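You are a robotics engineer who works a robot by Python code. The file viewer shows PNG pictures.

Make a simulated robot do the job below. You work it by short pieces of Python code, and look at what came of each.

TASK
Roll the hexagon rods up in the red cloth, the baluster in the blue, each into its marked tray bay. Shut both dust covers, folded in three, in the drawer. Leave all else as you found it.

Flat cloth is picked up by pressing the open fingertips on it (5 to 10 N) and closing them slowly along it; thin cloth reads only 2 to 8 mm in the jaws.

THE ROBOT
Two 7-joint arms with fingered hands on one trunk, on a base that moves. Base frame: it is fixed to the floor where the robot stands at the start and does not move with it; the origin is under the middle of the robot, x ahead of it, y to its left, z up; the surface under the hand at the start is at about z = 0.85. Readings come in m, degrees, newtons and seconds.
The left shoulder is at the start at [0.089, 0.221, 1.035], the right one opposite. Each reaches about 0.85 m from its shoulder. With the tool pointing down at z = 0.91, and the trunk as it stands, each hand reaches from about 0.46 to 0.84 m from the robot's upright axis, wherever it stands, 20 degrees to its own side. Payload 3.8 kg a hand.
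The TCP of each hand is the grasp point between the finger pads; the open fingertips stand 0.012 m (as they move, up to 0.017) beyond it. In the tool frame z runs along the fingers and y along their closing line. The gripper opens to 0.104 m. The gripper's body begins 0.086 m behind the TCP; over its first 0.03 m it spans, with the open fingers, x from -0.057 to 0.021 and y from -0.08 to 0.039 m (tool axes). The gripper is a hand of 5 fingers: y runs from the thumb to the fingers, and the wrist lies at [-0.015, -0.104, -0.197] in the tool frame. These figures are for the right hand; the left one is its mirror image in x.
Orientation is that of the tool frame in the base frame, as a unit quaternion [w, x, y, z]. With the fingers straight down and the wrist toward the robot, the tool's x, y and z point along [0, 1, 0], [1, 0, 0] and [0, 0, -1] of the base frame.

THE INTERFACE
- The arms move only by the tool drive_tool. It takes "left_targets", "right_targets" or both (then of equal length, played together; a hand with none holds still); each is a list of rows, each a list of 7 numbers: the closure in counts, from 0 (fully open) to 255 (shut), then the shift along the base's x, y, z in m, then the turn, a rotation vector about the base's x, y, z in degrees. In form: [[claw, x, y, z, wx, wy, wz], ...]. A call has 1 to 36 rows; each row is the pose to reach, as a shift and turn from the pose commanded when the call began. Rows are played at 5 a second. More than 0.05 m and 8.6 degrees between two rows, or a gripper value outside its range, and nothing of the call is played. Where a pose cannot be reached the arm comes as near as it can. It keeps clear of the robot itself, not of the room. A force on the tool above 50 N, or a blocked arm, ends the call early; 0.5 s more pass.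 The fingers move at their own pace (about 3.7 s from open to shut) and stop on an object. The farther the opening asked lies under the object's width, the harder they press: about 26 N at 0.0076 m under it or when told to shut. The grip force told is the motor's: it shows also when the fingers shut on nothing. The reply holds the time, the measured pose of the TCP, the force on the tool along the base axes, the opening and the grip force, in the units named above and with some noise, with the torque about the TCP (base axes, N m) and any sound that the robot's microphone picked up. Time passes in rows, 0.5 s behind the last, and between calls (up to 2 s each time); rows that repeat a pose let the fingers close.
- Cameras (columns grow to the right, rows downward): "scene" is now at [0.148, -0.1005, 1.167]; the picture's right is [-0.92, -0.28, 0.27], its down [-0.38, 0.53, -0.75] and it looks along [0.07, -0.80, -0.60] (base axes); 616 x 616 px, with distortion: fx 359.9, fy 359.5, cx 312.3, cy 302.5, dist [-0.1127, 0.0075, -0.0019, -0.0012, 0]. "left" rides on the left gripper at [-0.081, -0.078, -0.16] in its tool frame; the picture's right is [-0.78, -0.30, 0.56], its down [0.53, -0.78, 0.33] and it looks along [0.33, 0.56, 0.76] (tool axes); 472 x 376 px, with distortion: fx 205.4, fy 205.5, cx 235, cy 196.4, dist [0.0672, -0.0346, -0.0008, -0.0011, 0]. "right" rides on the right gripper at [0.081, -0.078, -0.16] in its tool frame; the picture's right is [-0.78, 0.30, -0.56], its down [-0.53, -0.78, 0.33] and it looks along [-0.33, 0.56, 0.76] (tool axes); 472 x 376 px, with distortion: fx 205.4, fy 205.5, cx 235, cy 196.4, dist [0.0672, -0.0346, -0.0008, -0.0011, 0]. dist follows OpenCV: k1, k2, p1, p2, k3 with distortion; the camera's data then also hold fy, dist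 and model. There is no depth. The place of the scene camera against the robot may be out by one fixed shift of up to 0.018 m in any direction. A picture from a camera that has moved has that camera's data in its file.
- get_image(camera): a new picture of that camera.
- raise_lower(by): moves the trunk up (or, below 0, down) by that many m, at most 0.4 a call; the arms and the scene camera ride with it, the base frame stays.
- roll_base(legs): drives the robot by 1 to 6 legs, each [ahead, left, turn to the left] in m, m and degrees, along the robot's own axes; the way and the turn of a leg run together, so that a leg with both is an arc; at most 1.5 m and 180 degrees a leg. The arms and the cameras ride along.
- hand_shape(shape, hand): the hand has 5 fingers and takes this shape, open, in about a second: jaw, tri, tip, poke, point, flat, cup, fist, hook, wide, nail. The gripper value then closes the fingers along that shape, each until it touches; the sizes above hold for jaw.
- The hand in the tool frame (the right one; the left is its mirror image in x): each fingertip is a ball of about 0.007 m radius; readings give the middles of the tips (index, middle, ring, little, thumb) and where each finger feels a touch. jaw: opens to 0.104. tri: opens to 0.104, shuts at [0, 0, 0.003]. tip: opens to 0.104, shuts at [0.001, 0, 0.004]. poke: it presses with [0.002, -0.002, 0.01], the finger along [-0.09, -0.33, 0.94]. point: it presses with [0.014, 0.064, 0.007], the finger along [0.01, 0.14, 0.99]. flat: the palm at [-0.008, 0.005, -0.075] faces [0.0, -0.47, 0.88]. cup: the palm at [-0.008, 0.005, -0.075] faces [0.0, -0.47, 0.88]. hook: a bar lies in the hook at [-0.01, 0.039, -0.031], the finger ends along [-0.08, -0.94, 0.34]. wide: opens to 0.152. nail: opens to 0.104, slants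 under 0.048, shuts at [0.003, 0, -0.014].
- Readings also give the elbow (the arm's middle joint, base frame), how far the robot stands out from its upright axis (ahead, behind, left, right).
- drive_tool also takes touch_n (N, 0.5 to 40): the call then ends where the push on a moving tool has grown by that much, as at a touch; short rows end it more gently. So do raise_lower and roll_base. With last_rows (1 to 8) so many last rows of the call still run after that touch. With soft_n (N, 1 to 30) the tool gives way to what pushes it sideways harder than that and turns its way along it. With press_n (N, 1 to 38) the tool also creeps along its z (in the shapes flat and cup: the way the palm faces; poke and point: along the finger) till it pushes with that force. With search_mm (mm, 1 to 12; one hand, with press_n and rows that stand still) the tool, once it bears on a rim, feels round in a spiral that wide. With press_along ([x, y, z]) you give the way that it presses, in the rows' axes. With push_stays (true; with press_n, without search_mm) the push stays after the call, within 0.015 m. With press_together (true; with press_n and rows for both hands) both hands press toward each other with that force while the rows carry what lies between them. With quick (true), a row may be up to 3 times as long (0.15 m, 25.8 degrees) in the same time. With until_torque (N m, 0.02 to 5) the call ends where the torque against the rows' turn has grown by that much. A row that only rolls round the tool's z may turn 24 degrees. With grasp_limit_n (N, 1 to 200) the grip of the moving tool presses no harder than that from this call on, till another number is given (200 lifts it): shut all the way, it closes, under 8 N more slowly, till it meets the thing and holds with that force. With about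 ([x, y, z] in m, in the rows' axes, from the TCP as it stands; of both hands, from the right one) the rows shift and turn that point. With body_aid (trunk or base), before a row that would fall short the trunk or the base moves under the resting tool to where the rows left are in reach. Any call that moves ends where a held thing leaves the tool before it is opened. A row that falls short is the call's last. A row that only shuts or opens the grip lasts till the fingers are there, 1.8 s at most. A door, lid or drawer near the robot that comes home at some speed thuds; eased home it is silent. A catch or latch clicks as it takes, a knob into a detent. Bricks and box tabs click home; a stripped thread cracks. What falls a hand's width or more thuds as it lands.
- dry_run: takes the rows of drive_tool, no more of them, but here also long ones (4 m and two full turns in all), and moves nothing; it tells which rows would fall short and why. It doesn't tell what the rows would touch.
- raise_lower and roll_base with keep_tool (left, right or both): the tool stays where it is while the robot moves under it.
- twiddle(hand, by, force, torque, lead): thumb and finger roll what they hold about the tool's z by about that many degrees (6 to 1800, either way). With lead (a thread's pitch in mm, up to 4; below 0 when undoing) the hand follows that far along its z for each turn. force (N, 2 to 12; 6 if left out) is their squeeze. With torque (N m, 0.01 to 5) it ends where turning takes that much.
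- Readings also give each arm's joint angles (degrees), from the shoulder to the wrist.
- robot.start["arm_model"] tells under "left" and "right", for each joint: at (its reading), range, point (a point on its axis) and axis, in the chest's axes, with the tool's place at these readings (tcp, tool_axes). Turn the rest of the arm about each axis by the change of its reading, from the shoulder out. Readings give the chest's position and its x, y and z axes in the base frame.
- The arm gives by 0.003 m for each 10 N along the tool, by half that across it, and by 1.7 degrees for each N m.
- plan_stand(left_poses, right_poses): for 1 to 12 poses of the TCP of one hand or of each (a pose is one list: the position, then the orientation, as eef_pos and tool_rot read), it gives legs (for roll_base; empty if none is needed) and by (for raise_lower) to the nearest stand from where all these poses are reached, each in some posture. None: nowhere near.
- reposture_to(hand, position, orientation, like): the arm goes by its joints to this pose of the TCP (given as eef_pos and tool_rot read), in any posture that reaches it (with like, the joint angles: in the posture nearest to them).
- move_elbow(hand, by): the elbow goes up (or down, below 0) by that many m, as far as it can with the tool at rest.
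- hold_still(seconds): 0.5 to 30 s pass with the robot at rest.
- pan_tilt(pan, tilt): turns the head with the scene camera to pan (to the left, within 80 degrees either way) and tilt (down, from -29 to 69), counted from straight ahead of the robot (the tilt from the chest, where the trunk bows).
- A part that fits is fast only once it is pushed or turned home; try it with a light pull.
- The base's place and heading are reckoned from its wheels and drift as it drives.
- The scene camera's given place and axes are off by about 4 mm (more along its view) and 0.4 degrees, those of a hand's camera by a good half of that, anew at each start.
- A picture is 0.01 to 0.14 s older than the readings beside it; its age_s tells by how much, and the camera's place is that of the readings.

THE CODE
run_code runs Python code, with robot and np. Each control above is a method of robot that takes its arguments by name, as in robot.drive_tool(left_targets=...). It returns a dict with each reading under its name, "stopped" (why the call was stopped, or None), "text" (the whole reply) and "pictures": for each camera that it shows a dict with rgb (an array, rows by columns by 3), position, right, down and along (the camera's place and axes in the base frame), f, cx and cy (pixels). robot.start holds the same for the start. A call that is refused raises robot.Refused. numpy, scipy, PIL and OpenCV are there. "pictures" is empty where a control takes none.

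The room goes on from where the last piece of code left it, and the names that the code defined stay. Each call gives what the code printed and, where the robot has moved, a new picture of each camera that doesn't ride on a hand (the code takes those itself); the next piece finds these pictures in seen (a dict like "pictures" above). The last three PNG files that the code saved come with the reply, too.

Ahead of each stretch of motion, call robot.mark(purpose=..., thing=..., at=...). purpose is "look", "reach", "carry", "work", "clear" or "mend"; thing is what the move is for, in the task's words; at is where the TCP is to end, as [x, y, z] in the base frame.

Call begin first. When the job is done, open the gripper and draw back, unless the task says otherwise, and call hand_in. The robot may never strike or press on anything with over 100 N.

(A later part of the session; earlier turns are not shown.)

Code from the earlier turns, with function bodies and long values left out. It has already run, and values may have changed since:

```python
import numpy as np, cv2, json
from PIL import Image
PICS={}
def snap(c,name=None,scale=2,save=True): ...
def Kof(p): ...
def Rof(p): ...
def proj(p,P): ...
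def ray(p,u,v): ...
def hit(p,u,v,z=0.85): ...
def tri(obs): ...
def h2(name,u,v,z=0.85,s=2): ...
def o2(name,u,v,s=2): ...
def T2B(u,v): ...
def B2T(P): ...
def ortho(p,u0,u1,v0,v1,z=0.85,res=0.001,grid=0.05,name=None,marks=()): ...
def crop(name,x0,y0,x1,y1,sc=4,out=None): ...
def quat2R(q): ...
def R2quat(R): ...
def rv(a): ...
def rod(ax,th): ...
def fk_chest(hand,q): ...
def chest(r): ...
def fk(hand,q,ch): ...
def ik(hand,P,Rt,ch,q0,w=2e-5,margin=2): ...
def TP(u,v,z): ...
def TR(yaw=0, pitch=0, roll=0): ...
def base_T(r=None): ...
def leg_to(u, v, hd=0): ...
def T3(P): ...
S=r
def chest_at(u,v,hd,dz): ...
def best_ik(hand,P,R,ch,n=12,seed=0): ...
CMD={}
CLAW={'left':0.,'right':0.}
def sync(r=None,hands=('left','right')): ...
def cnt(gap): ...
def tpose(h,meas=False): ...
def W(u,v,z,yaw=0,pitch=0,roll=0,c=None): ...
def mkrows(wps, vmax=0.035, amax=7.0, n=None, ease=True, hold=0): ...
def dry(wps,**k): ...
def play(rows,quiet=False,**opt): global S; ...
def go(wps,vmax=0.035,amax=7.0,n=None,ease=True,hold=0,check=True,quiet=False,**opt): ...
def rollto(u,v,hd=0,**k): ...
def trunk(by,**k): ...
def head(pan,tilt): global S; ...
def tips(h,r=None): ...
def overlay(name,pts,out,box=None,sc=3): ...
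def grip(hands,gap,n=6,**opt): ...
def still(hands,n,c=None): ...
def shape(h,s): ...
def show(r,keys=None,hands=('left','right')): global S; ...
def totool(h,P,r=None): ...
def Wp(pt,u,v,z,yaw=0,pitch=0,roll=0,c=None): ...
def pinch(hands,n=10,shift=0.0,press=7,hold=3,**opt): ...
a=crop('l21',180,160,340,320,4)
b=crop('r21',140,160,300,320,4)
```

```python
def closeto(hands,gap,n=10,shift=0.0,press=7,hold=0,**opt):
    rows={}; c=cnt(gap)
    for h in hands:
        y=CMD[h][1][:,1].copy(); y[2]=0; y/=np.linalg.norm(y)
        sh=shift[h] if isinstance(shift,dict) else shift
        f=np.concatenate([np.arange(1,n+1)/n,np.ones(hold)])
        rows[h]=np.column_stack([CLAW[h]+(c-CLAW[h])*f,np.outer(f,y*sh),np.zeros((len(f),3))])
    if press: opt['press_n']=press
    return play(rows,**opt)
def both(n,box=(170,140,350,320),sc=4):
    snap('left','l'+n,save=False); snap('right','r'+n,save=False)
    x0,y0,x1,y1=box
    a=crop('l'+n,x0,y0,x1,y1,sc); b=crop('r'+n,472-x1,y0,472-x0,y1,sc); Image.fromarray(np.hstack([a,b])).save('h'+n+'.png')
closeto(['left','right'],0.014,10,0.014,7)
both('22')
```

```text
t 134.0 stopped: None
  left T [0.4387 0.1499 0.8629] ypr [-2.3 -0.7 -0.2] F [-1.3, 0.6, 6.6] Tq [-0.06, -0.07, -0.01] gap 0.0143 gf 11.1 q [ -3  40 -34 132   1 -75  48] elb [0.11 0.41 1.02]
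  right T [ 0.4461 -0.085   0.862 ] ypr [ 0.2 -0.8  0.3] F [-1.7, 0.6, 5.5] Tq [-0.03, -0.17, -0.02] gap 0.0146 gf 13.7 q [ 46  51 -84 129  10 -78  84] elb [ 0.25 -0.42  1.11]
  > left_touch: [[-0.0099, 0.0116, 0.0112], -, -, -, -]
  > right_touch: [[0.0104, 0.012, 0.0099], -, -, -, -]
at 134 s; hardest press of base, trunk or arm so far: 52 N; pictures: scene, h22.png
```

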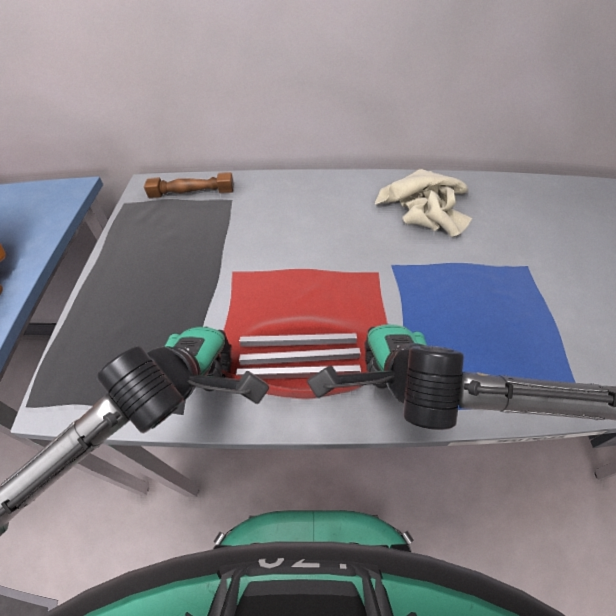

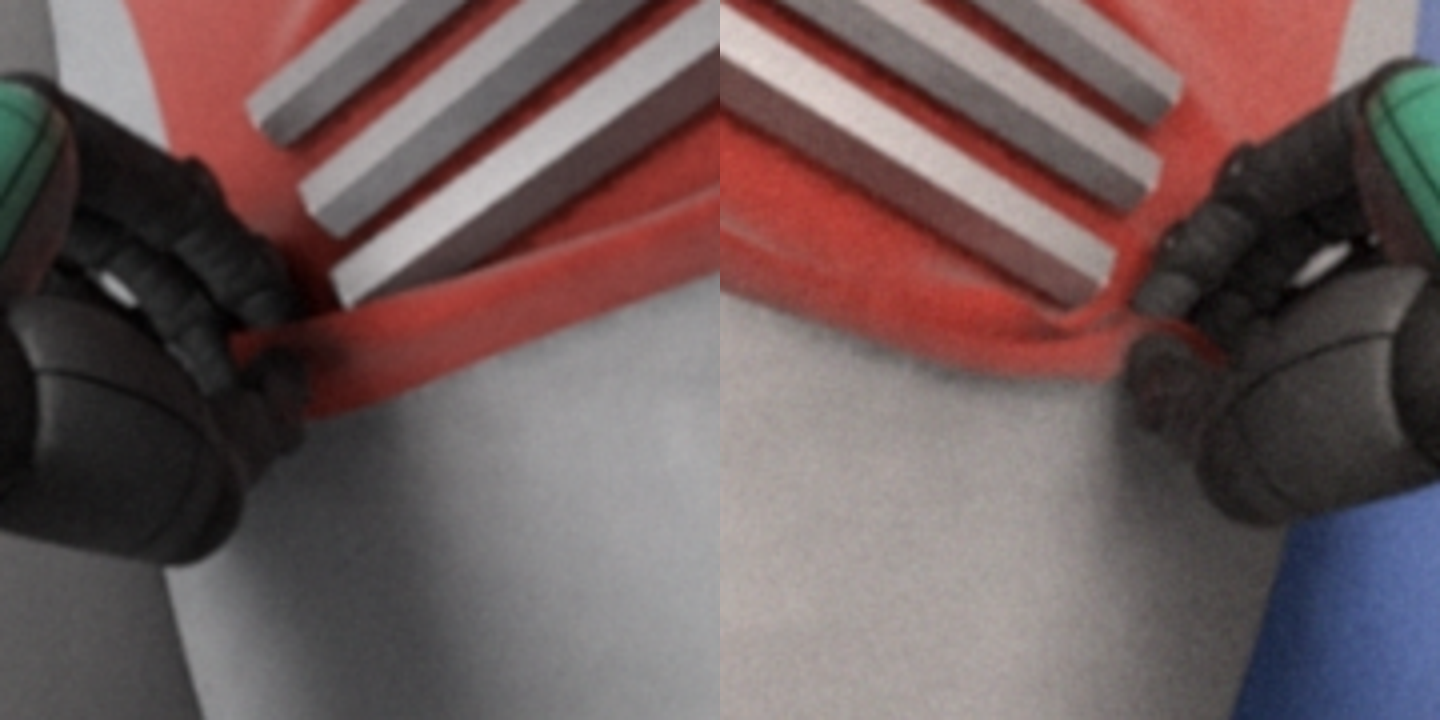

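```python
closeto(['left','right'],0.0,3,0.002,5,hold=2,grasp_limit_n=16)
print(S['left_fingertips'],S['right_fingertips'])
both('23')
robot.mark(purpose='work',thing='fold the red cloth over the rods',at=TP(0.54,-0.085,0.87).tolist())
go({'left':[W(0.446,0.151,0.885,-2,0)],'right':[W(0.453,-0.086,0.885,0,0)]},vmax=0.008)
print(S['left_fingertips'],S['right_fingertips'])
both('24')
```

```text
t 135.5 stopped: None
  left T [0.4404 0.1499 0.8641] ypr [-2.3 -0.6 -0.2] F [-0.9, 0.7, 5.2] Tq [-0.08, -0.03, -0.02] gap 0.0084 gf 16.2 q [ -3  39 -34 132   2 -76  48] elb [0.11 0.41 1.02]
  right T [ 0.4483 -0.0853  0.8633] ypr [ 0.2 -0.8  0.1] F [-0.5, -0.5, 6.1] Tq [-0.05, -0.11, -0.03] gap 0.009 gf 15.9 q [ 46  51 -84 129  10 -78  84] elb [ 0.26 -0.41  1.11]
  > left_mean force: [-0.96, 0.58, 5.2]
  > right_mean force: [-1.05, -0.05, 5.81]
[[-0.0059, 0.0098, 0.0032], [0.0107, 0.0075, 0.0017], [0.0284, 0.0069, 0.0004], [0.0429, 0.0077, -0.0124], [-0.0009, -0.002, 0.0003]] [[0.0062, 0.011, 0.0027], [-0.0107, 0.011, 0.0033], [-0.0287, 0.0067, 0.0009], [-0.0431, 0.0087, -0.0118], [0.0011, -0.0032, 0.0]]
t 136.8 stopped: None
  left T [0.4469 0.1514 0.8823] ypr [-1.7  0.1  0.4] F [-0.2, -0.1, 0.0] Tq [0.0, -0.01, 0.0] gap 0.005 gf 15.7 q [  0  39 -33 134   4 -80  47] elb [0.12 0.41 1.02]
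  right T [ 0.4535 -0.0867  0.8827] ypr [-0.3  0.5  0.1] F [-0.2, 0.4, -0.3] Tq [-0.01, -0.04, 0.01] gap 0.0087 gf 15.6 q [ 48  51 -82 130  15 -81  82] elb [ 0.26 -0.42  1.12]
[[-0.0063, 0.011, 0.0035], [0.0104, 0.0082, 0.003], [0.0281, 0.0046, -0.0003], [0.0429, 0.0072, -0.0122], [-0.0009, -0.002, 0.0003]] [[0.0062, 0.011, 0.0027], [-0.0107, 0.011, 0.0033], [-0.028, 0.0073, -0.0001], [-0.0434, 0.0085, -0.0115], [0.0011, -0.0032, 0.0]]
at 137 s; hardest press of base, trunk or arm so far: 52 N; pictures: scene, h23.png, h24.png
```

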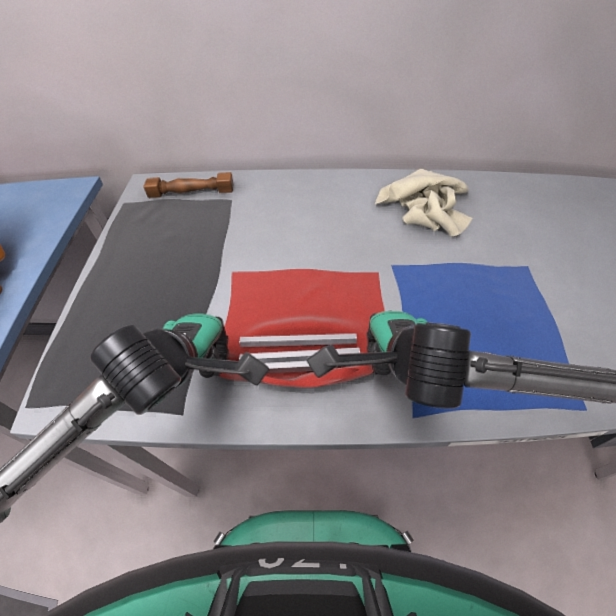

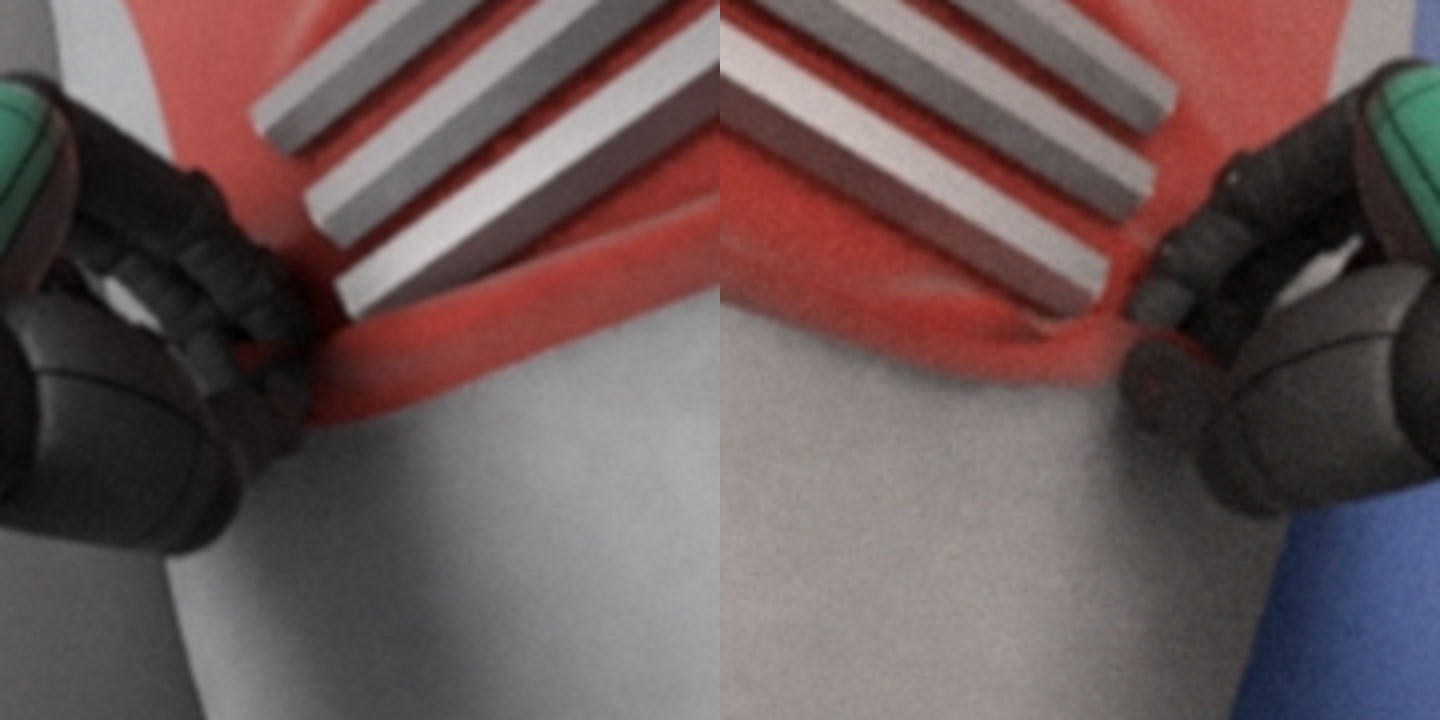

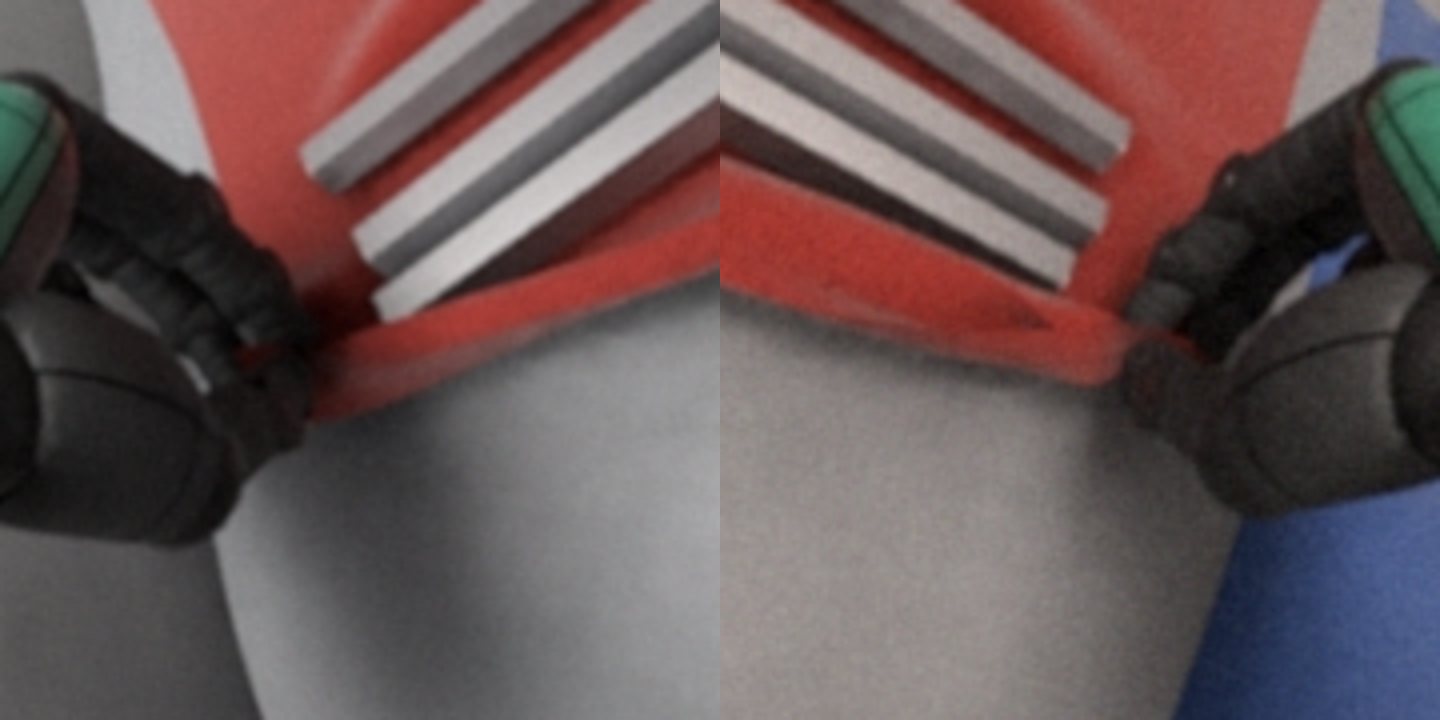

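```python
go({'left':[W(0.462,0.154,0.897,-2,8),W(0.490,0.156,0.902,-2,18)],'right':[W(0.468,-0.089,0.897,0,8),W(0.496,-0.091,0.902,0,18)]},vmax=0.008,amax=3)
both('25',(120,60,400,320),2.6)
snap('scene','s25',save=False); crop('s25',180,230,440,410,4,'c1')
```

```text
t 139.0 stopped: None
  left T [0.4906 0.1563 0.8996] ypr [-1.9 18.2  0.4] F [0.5, -0.6, -0.5] Tq [0.04, 0.04, 0.0] gap 0.0039 gf 15.5 q [ 19  29 -30 117  24 -98  36] elb [0.21 0.36 1.01]
  right T [ 0.4966 -0.0919  0.8999] ypr [-0.4 18.  -0.1] F [-0.6, 0.7, -0.4] Tq [-0.03, -0.11, -0.01] gap 0.0084 gf 16.1 q [ 55  45 -73 114  45 -83  66] elb [ 0.3  -0.39  1.13]
at 139 s; hardest press of base, trunk or arm so far: 52 N; pictures: scene, h25.png, c1.png
```

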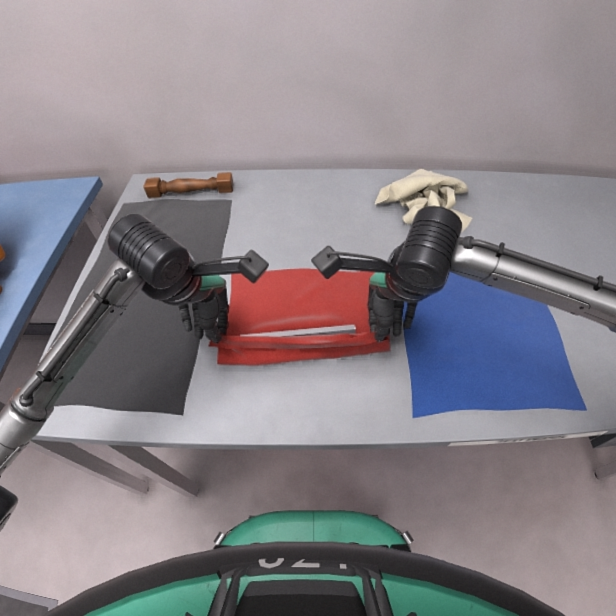

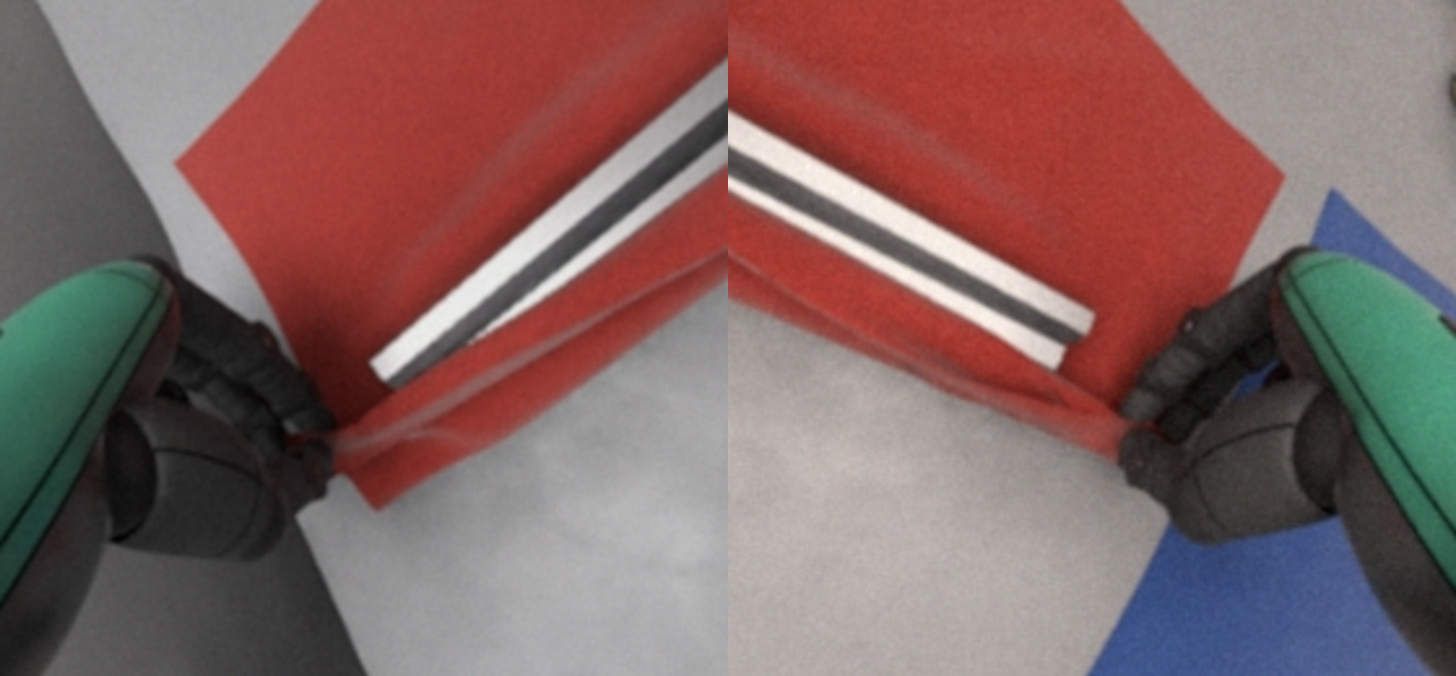

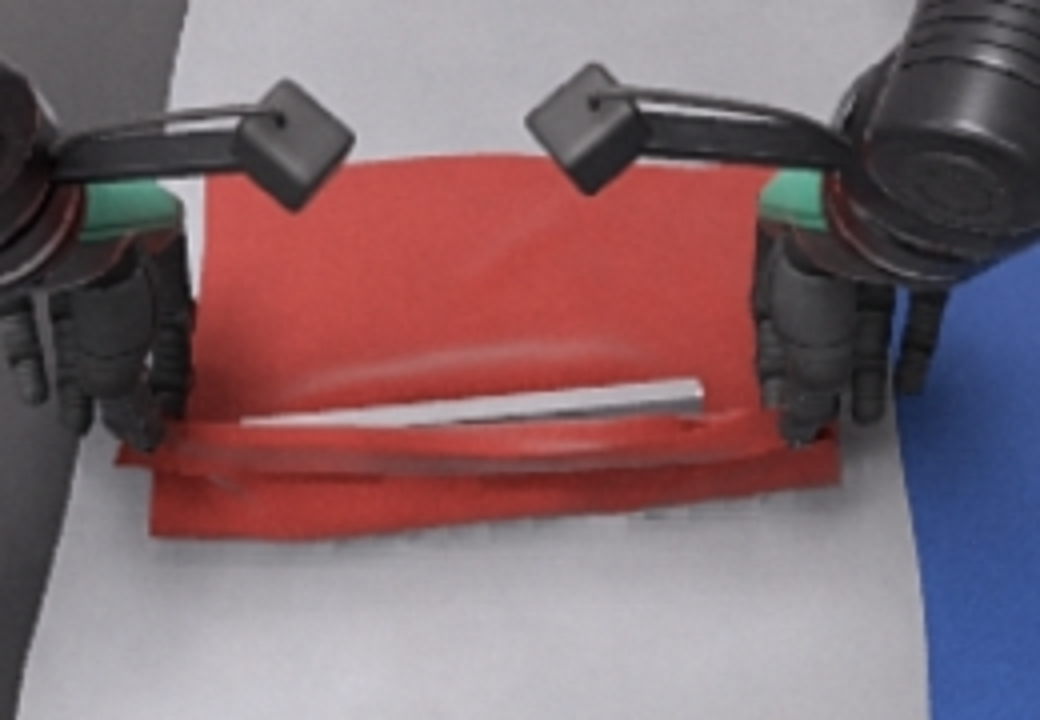

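```python
go({'left':[W(0.512,0.156,0.895,-2,27),W(0.527,0.155,0.886,-2,33)],'right':[W(0.511,-0.091,0.893,0,27),W(0.521,-0.090,0.885,0,33)]},vmax=0.008,amax=3)
both('26',(120,60,400,320),2.6)
snap('scene','s26',save=False); crop('s26',180,230,440,410,4,'c1'); ortho(PICS['s26'],0.4,0.75,-0.2,0.3,z=0.865,res=0.0005,name='o1')
```

```text
t 141.1 stopped: None
  left T [0.5278 0.1548 0.8829] ypr [-1.7 33.   0.4] F [0.5, -0.4, -0.8] Tq [0.03, 0.1, 0.0] gap 0.0039 gf 16.1 q [  32   21  -32   94   31 -105   30] elb [0.27 0.33 1.03]
  right T [ 0.5218 -0.0901  0.883 ] ypr [-0.3 32.9  0. ] F [-0.2, -0.1, 0.4] Tq [0.05, -0.04, -0.01] gap 0.0084 gf 15.7 q [ 59  36 -72  94  60 -86  54] elb [ 0.33 -0.36  1.13]
at 141 s; hardest press of base, trunk or arm so far: 52 N; pictures: scene, h26.png, c1.png, o1.png
```

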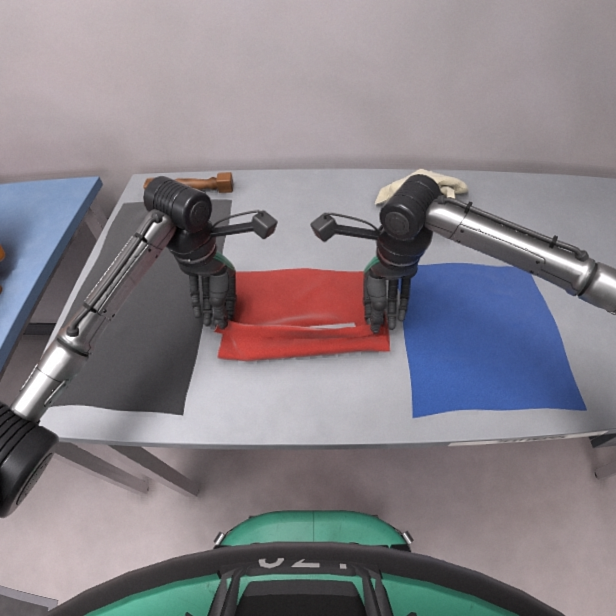

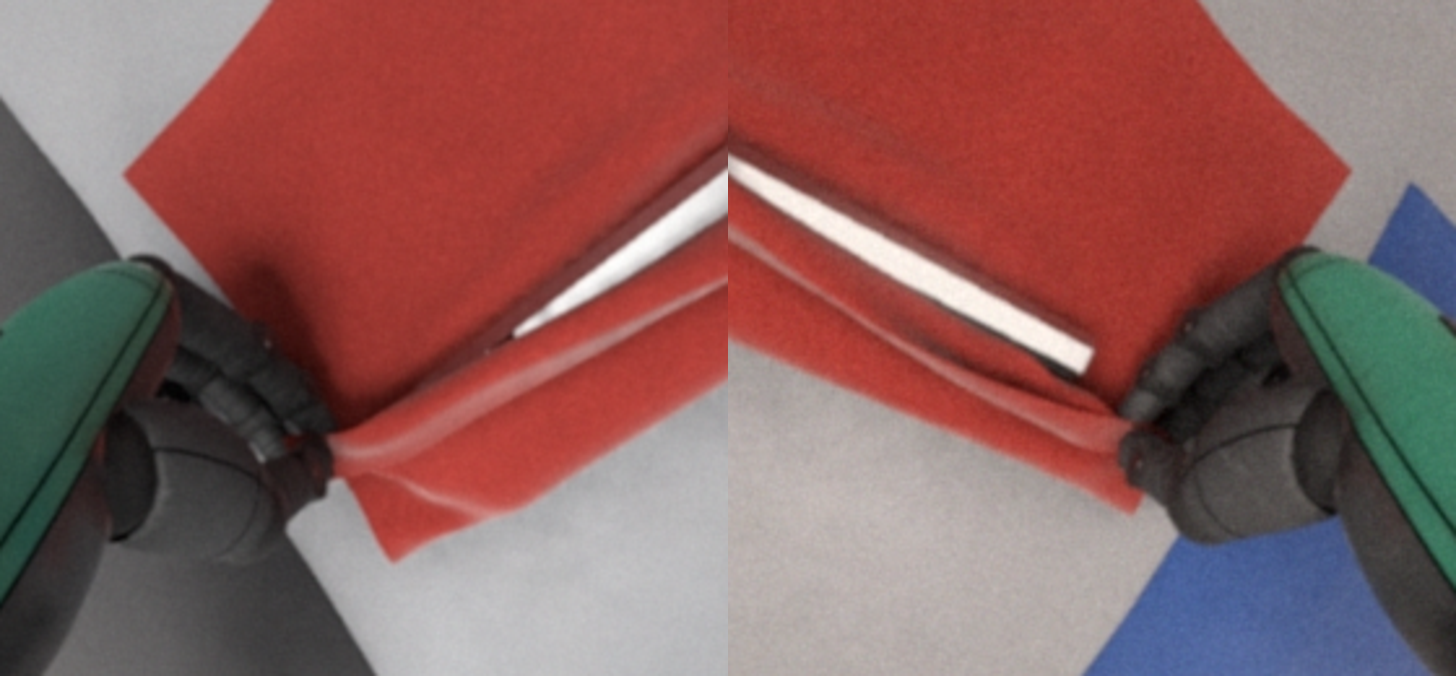

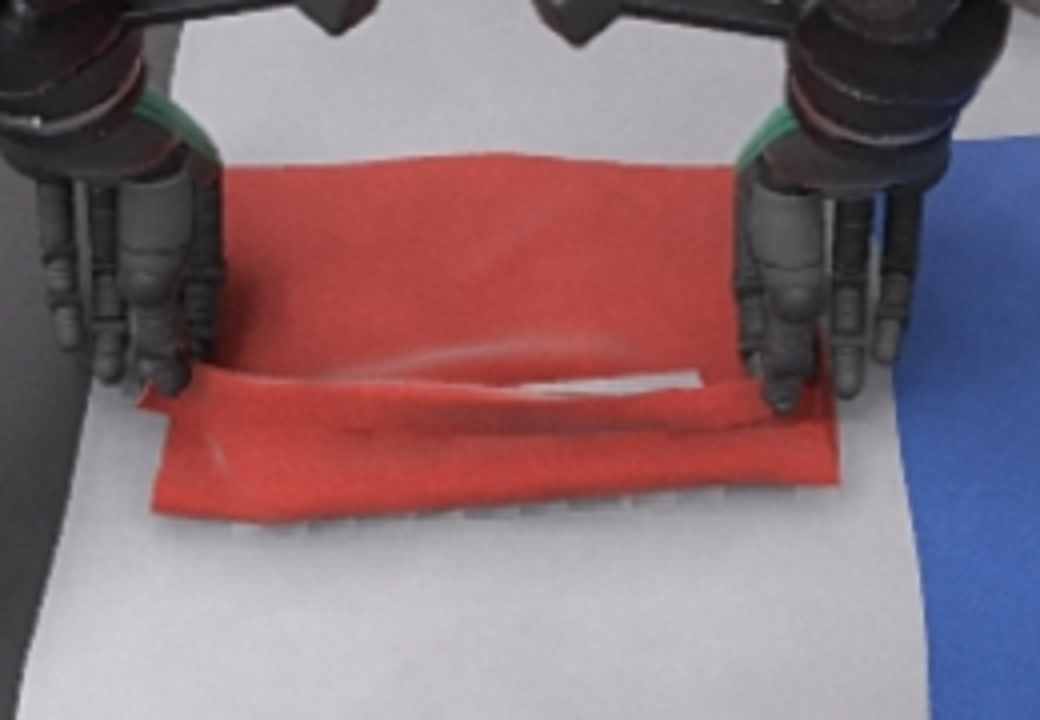

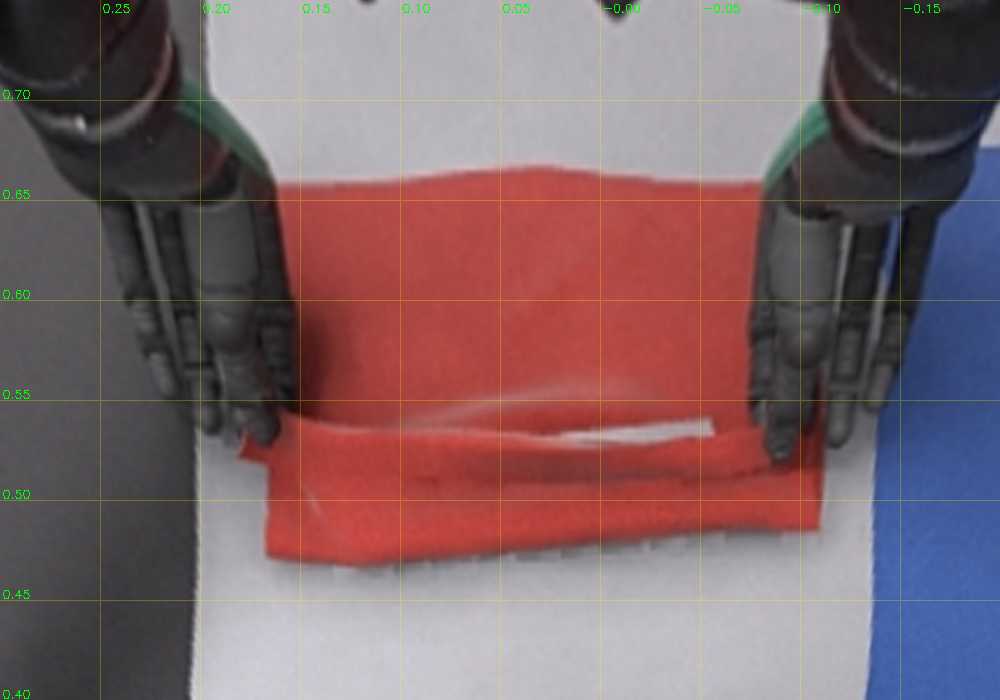

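```python
go({'left':[W(0.551,0.156,0.888,-2,40)],'right':[W(0.524,-0.091,0.886,0,40)]},vmax=0.007,amax=3)
both('27',(120,60,400,320),2.6)
snap('scene','s27',save=False); crop('s27',180,230,440,410,4,'c1'); ortho(PICS['s27'],0.4,0.75,-0.2,0.3,z=0.865,res=0.0005,name='o1')
```

```text
t 142.5 stopped: None
  left T [0.5518 0.1561 0.8851] ypr [-1.9 40.2  0.1] F [0.3, -1.4, -1.3] Tq [0.09, 0.11, -0.02] gap 0.0039 gf 15.4 q [  40   16  -32   79   33 -107   26] elb [0.3  0.3  1.05]
  right T [ 0.5244 -0.0918  0.8839] ypr [-0.2 40.5  0.1] F [-0.1, 0.6, 0.3] Tq [0.02, -0.03, -0.01] gap 0.0084 gf 15.8 q [ 60  32 -71  85  66 -90  49] elb [ 0.34 -0.34  1.13]
at 143 s; hardest press of base, trunk or arm so far: 52 N; pictures: scene, h27.png, c1.png, o1.png
```

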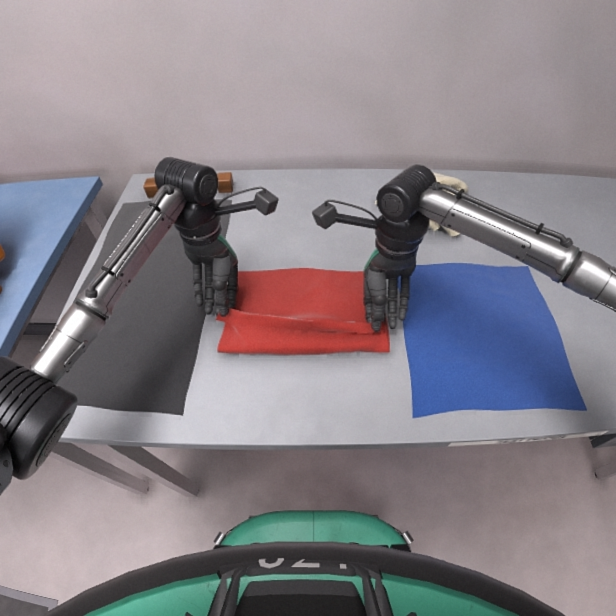

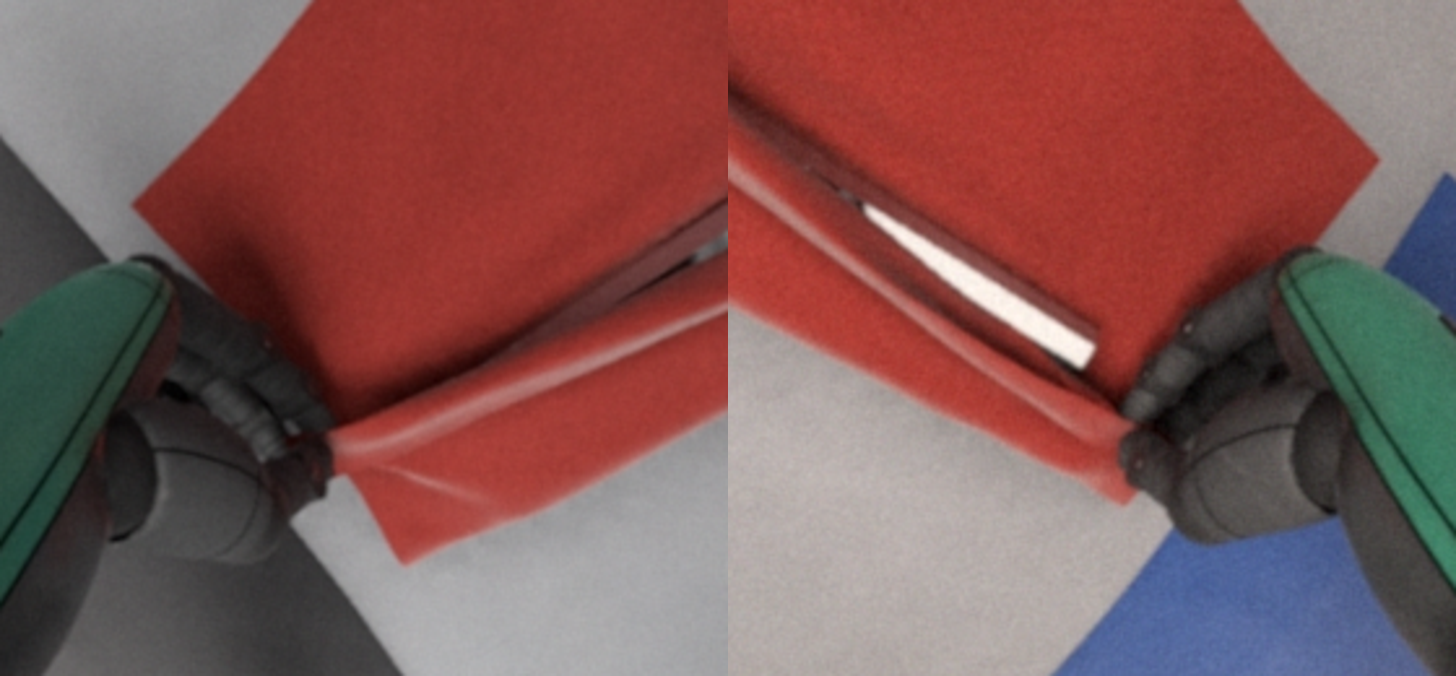

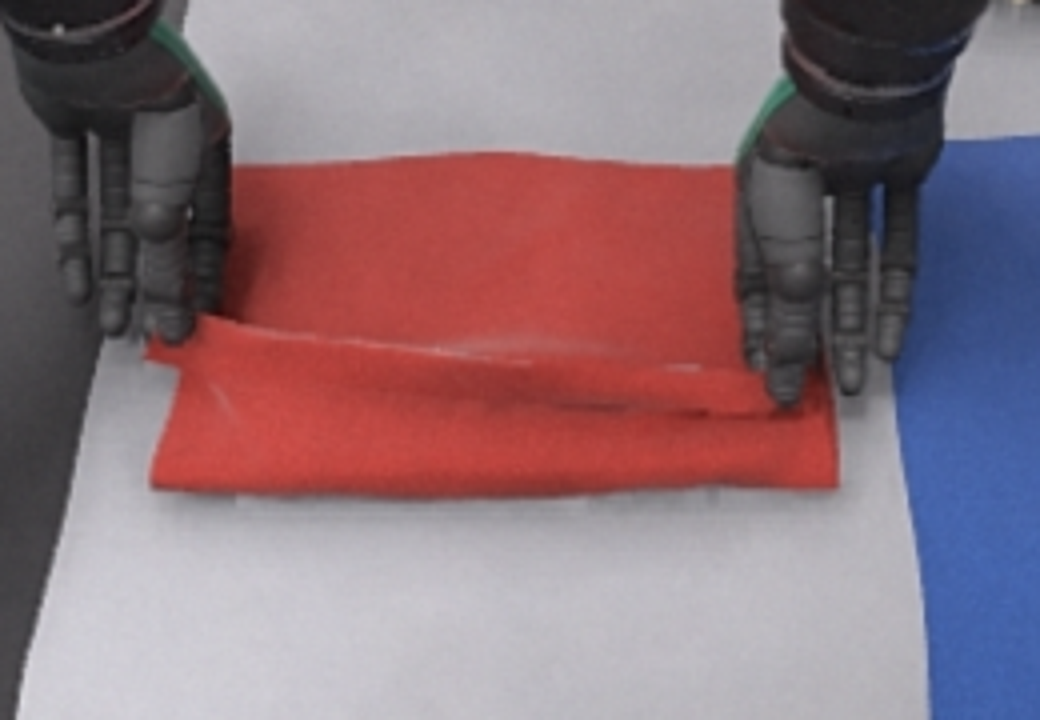

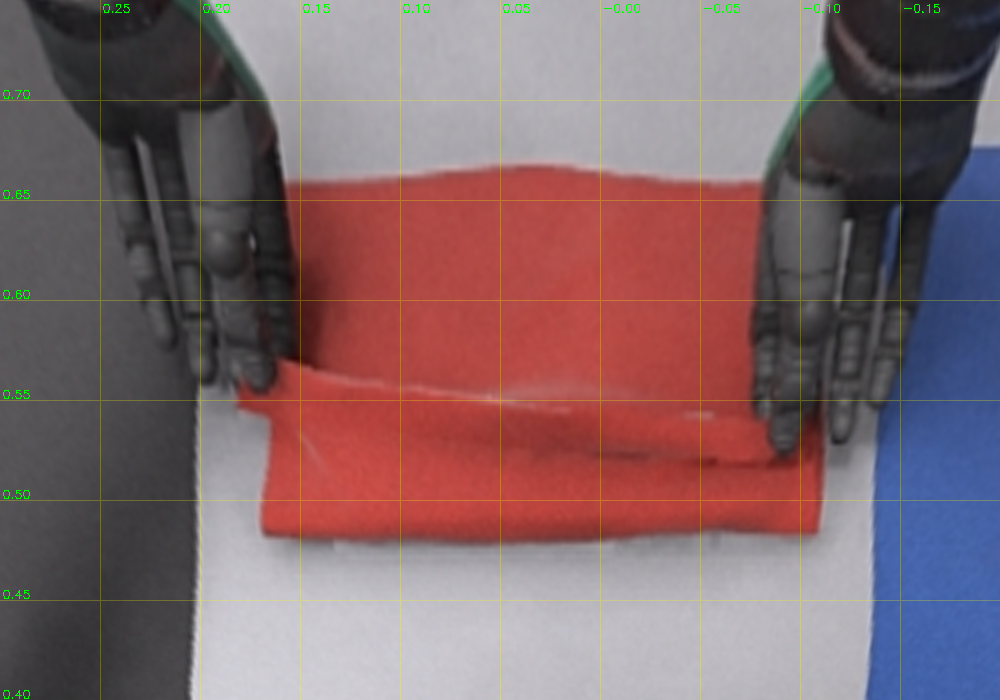

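```python
robot.mark(purpose='clear',thing='red cloth',at=TP(0.56,-0.091,0.91).tolist())
go({'left':[W(0.556,0.156,0.888,-2,40,c=cnt(0.034))],'right':[W(0.531,-0.091,0.887,0,40,c=cnt(0.034))]},n=4,ease=False,hold=2)
both('28',(120,60,400,320),2.6)
snap('scene','s28',save=False); crop('s28',180,230,440,410,4,'c1')
```

```text
t 144.0 stopped: None
  left T [0.5566 0.1563 0.8851] ypr [-2.  40.1  0.2] F [1.0, -1.0, -1.4] Tq [0.13, 0.14, -0.04] gap 0.0336 gf 0.1 q [  41   16  -32   77   33 -107   25] elb [0.31 0.3  1.05]
  right T [ 0.532  -0.0914  0.8851] ypr [-0.3 40.4 -0.1] F [-0.4, -0.5, 0.2] Tq [0.07, -0.06, -0.02] gap 0.033 gf 0.0 q [ 61  31 -71  83  66 -90  48] elb [ 0.34 -0.33  1.13]
  > left_mean force: [0.81, -0.87, -1.25]
  > right_mean force: [-0.36, -0.37, 0.22]
at 144 s; hardest press of base, trunk or arm so far: 52 N; pictures: scene, h28.png, c1.png
```

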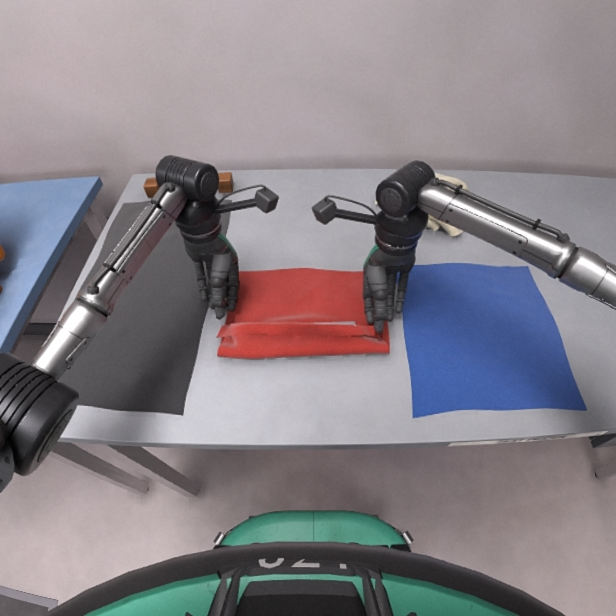

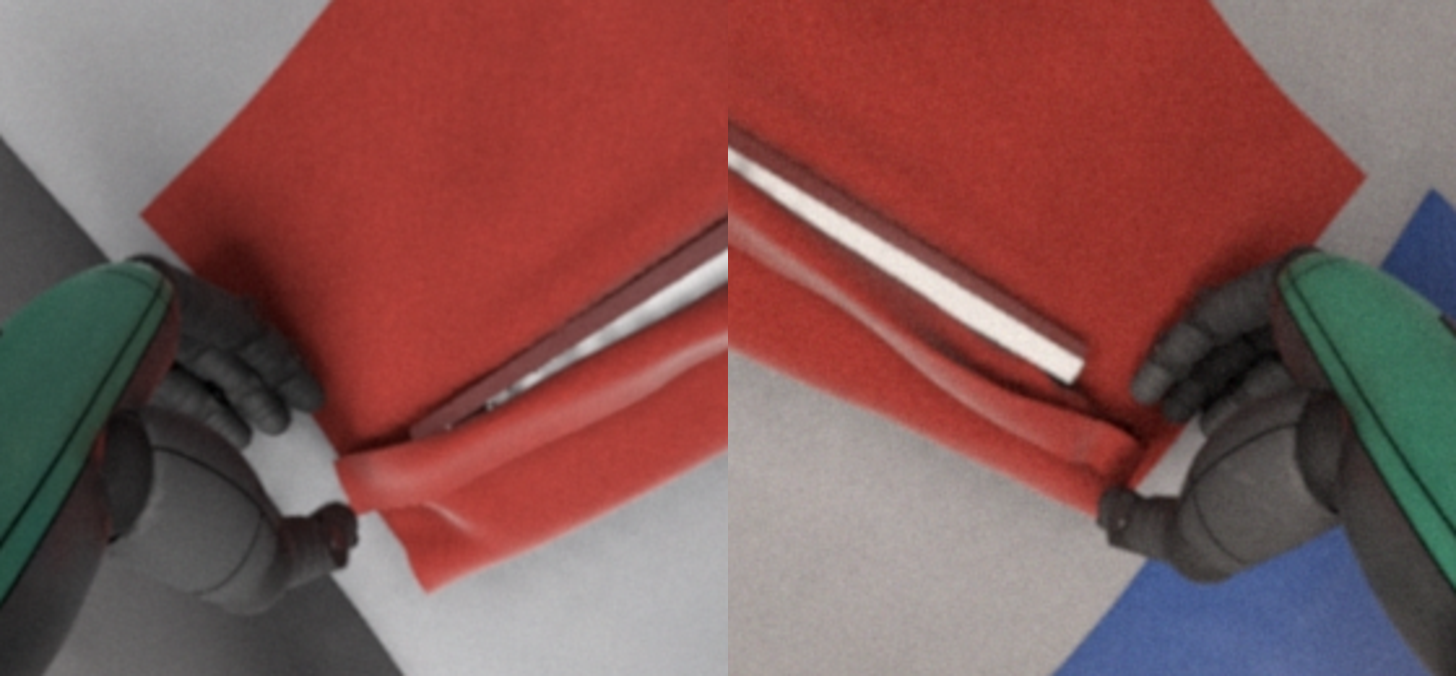

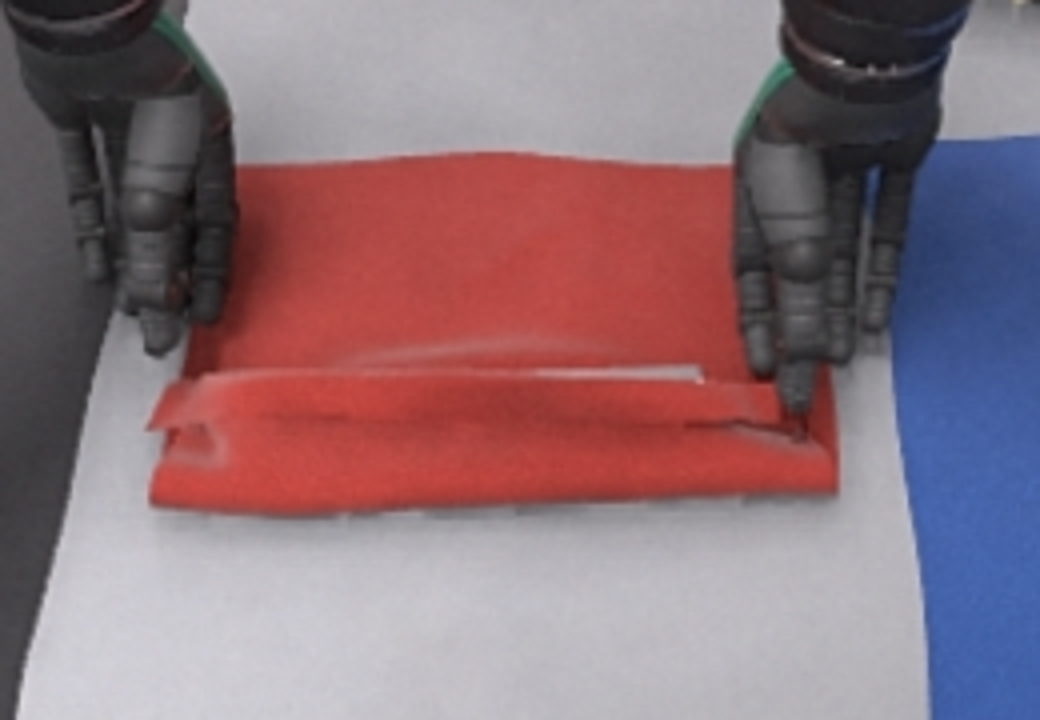

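```python
def avg(c,name,n=6):
    ps=[snap(c) for i in range(n)]; p=dict(ps[-1]); p['rgb']=np.mean([q['rgb'].astype(float) for q in ps],0).round().astype(np.uint8); PICS[name]=p; return p
def enh(name,box,sc,out=None,ch=0,lo=2,hi=98):
    p=PICS[name]; x0,y0,x1,y1=box; a=p['rgb'][y0:y1,x0:x1].astype(np.float32)
    g=a[...,ch] if ch is not None else a.mean(2)
    g=cv2.resize(g,None,fx=sc,fy=sc,interpolation=cv2.INTER_CUBIC)
    g=g-0.6*cv2.GaussianBlur(g,(0,0),6*sc)
    l,h=np.percentile(g,[lo,hi]); im=np.clip((g-l)/(h-l)*255,0,255).astype(np.uint8)
    if out: Image.fromarray(im).save(out+'.png')
    return im
avg('scene','s29'); avg('left','l29'); avg('right','r29')
enh('s29',(205,295,405,375),6,'c1'); enh('l29',(220,90,472,310),4,'c2'); enh('r29',(20,60,270,290),4,'c3')
print(S['t'],robot.get_image(camera='left')['t'] if 't' in robot.get_image(camera='left') else None)
```

```text
144.0 None
at 144 s; hardest press of base, trunk or arm so far: 52 N; pictures: c1.png, c2.png, c3.png
```

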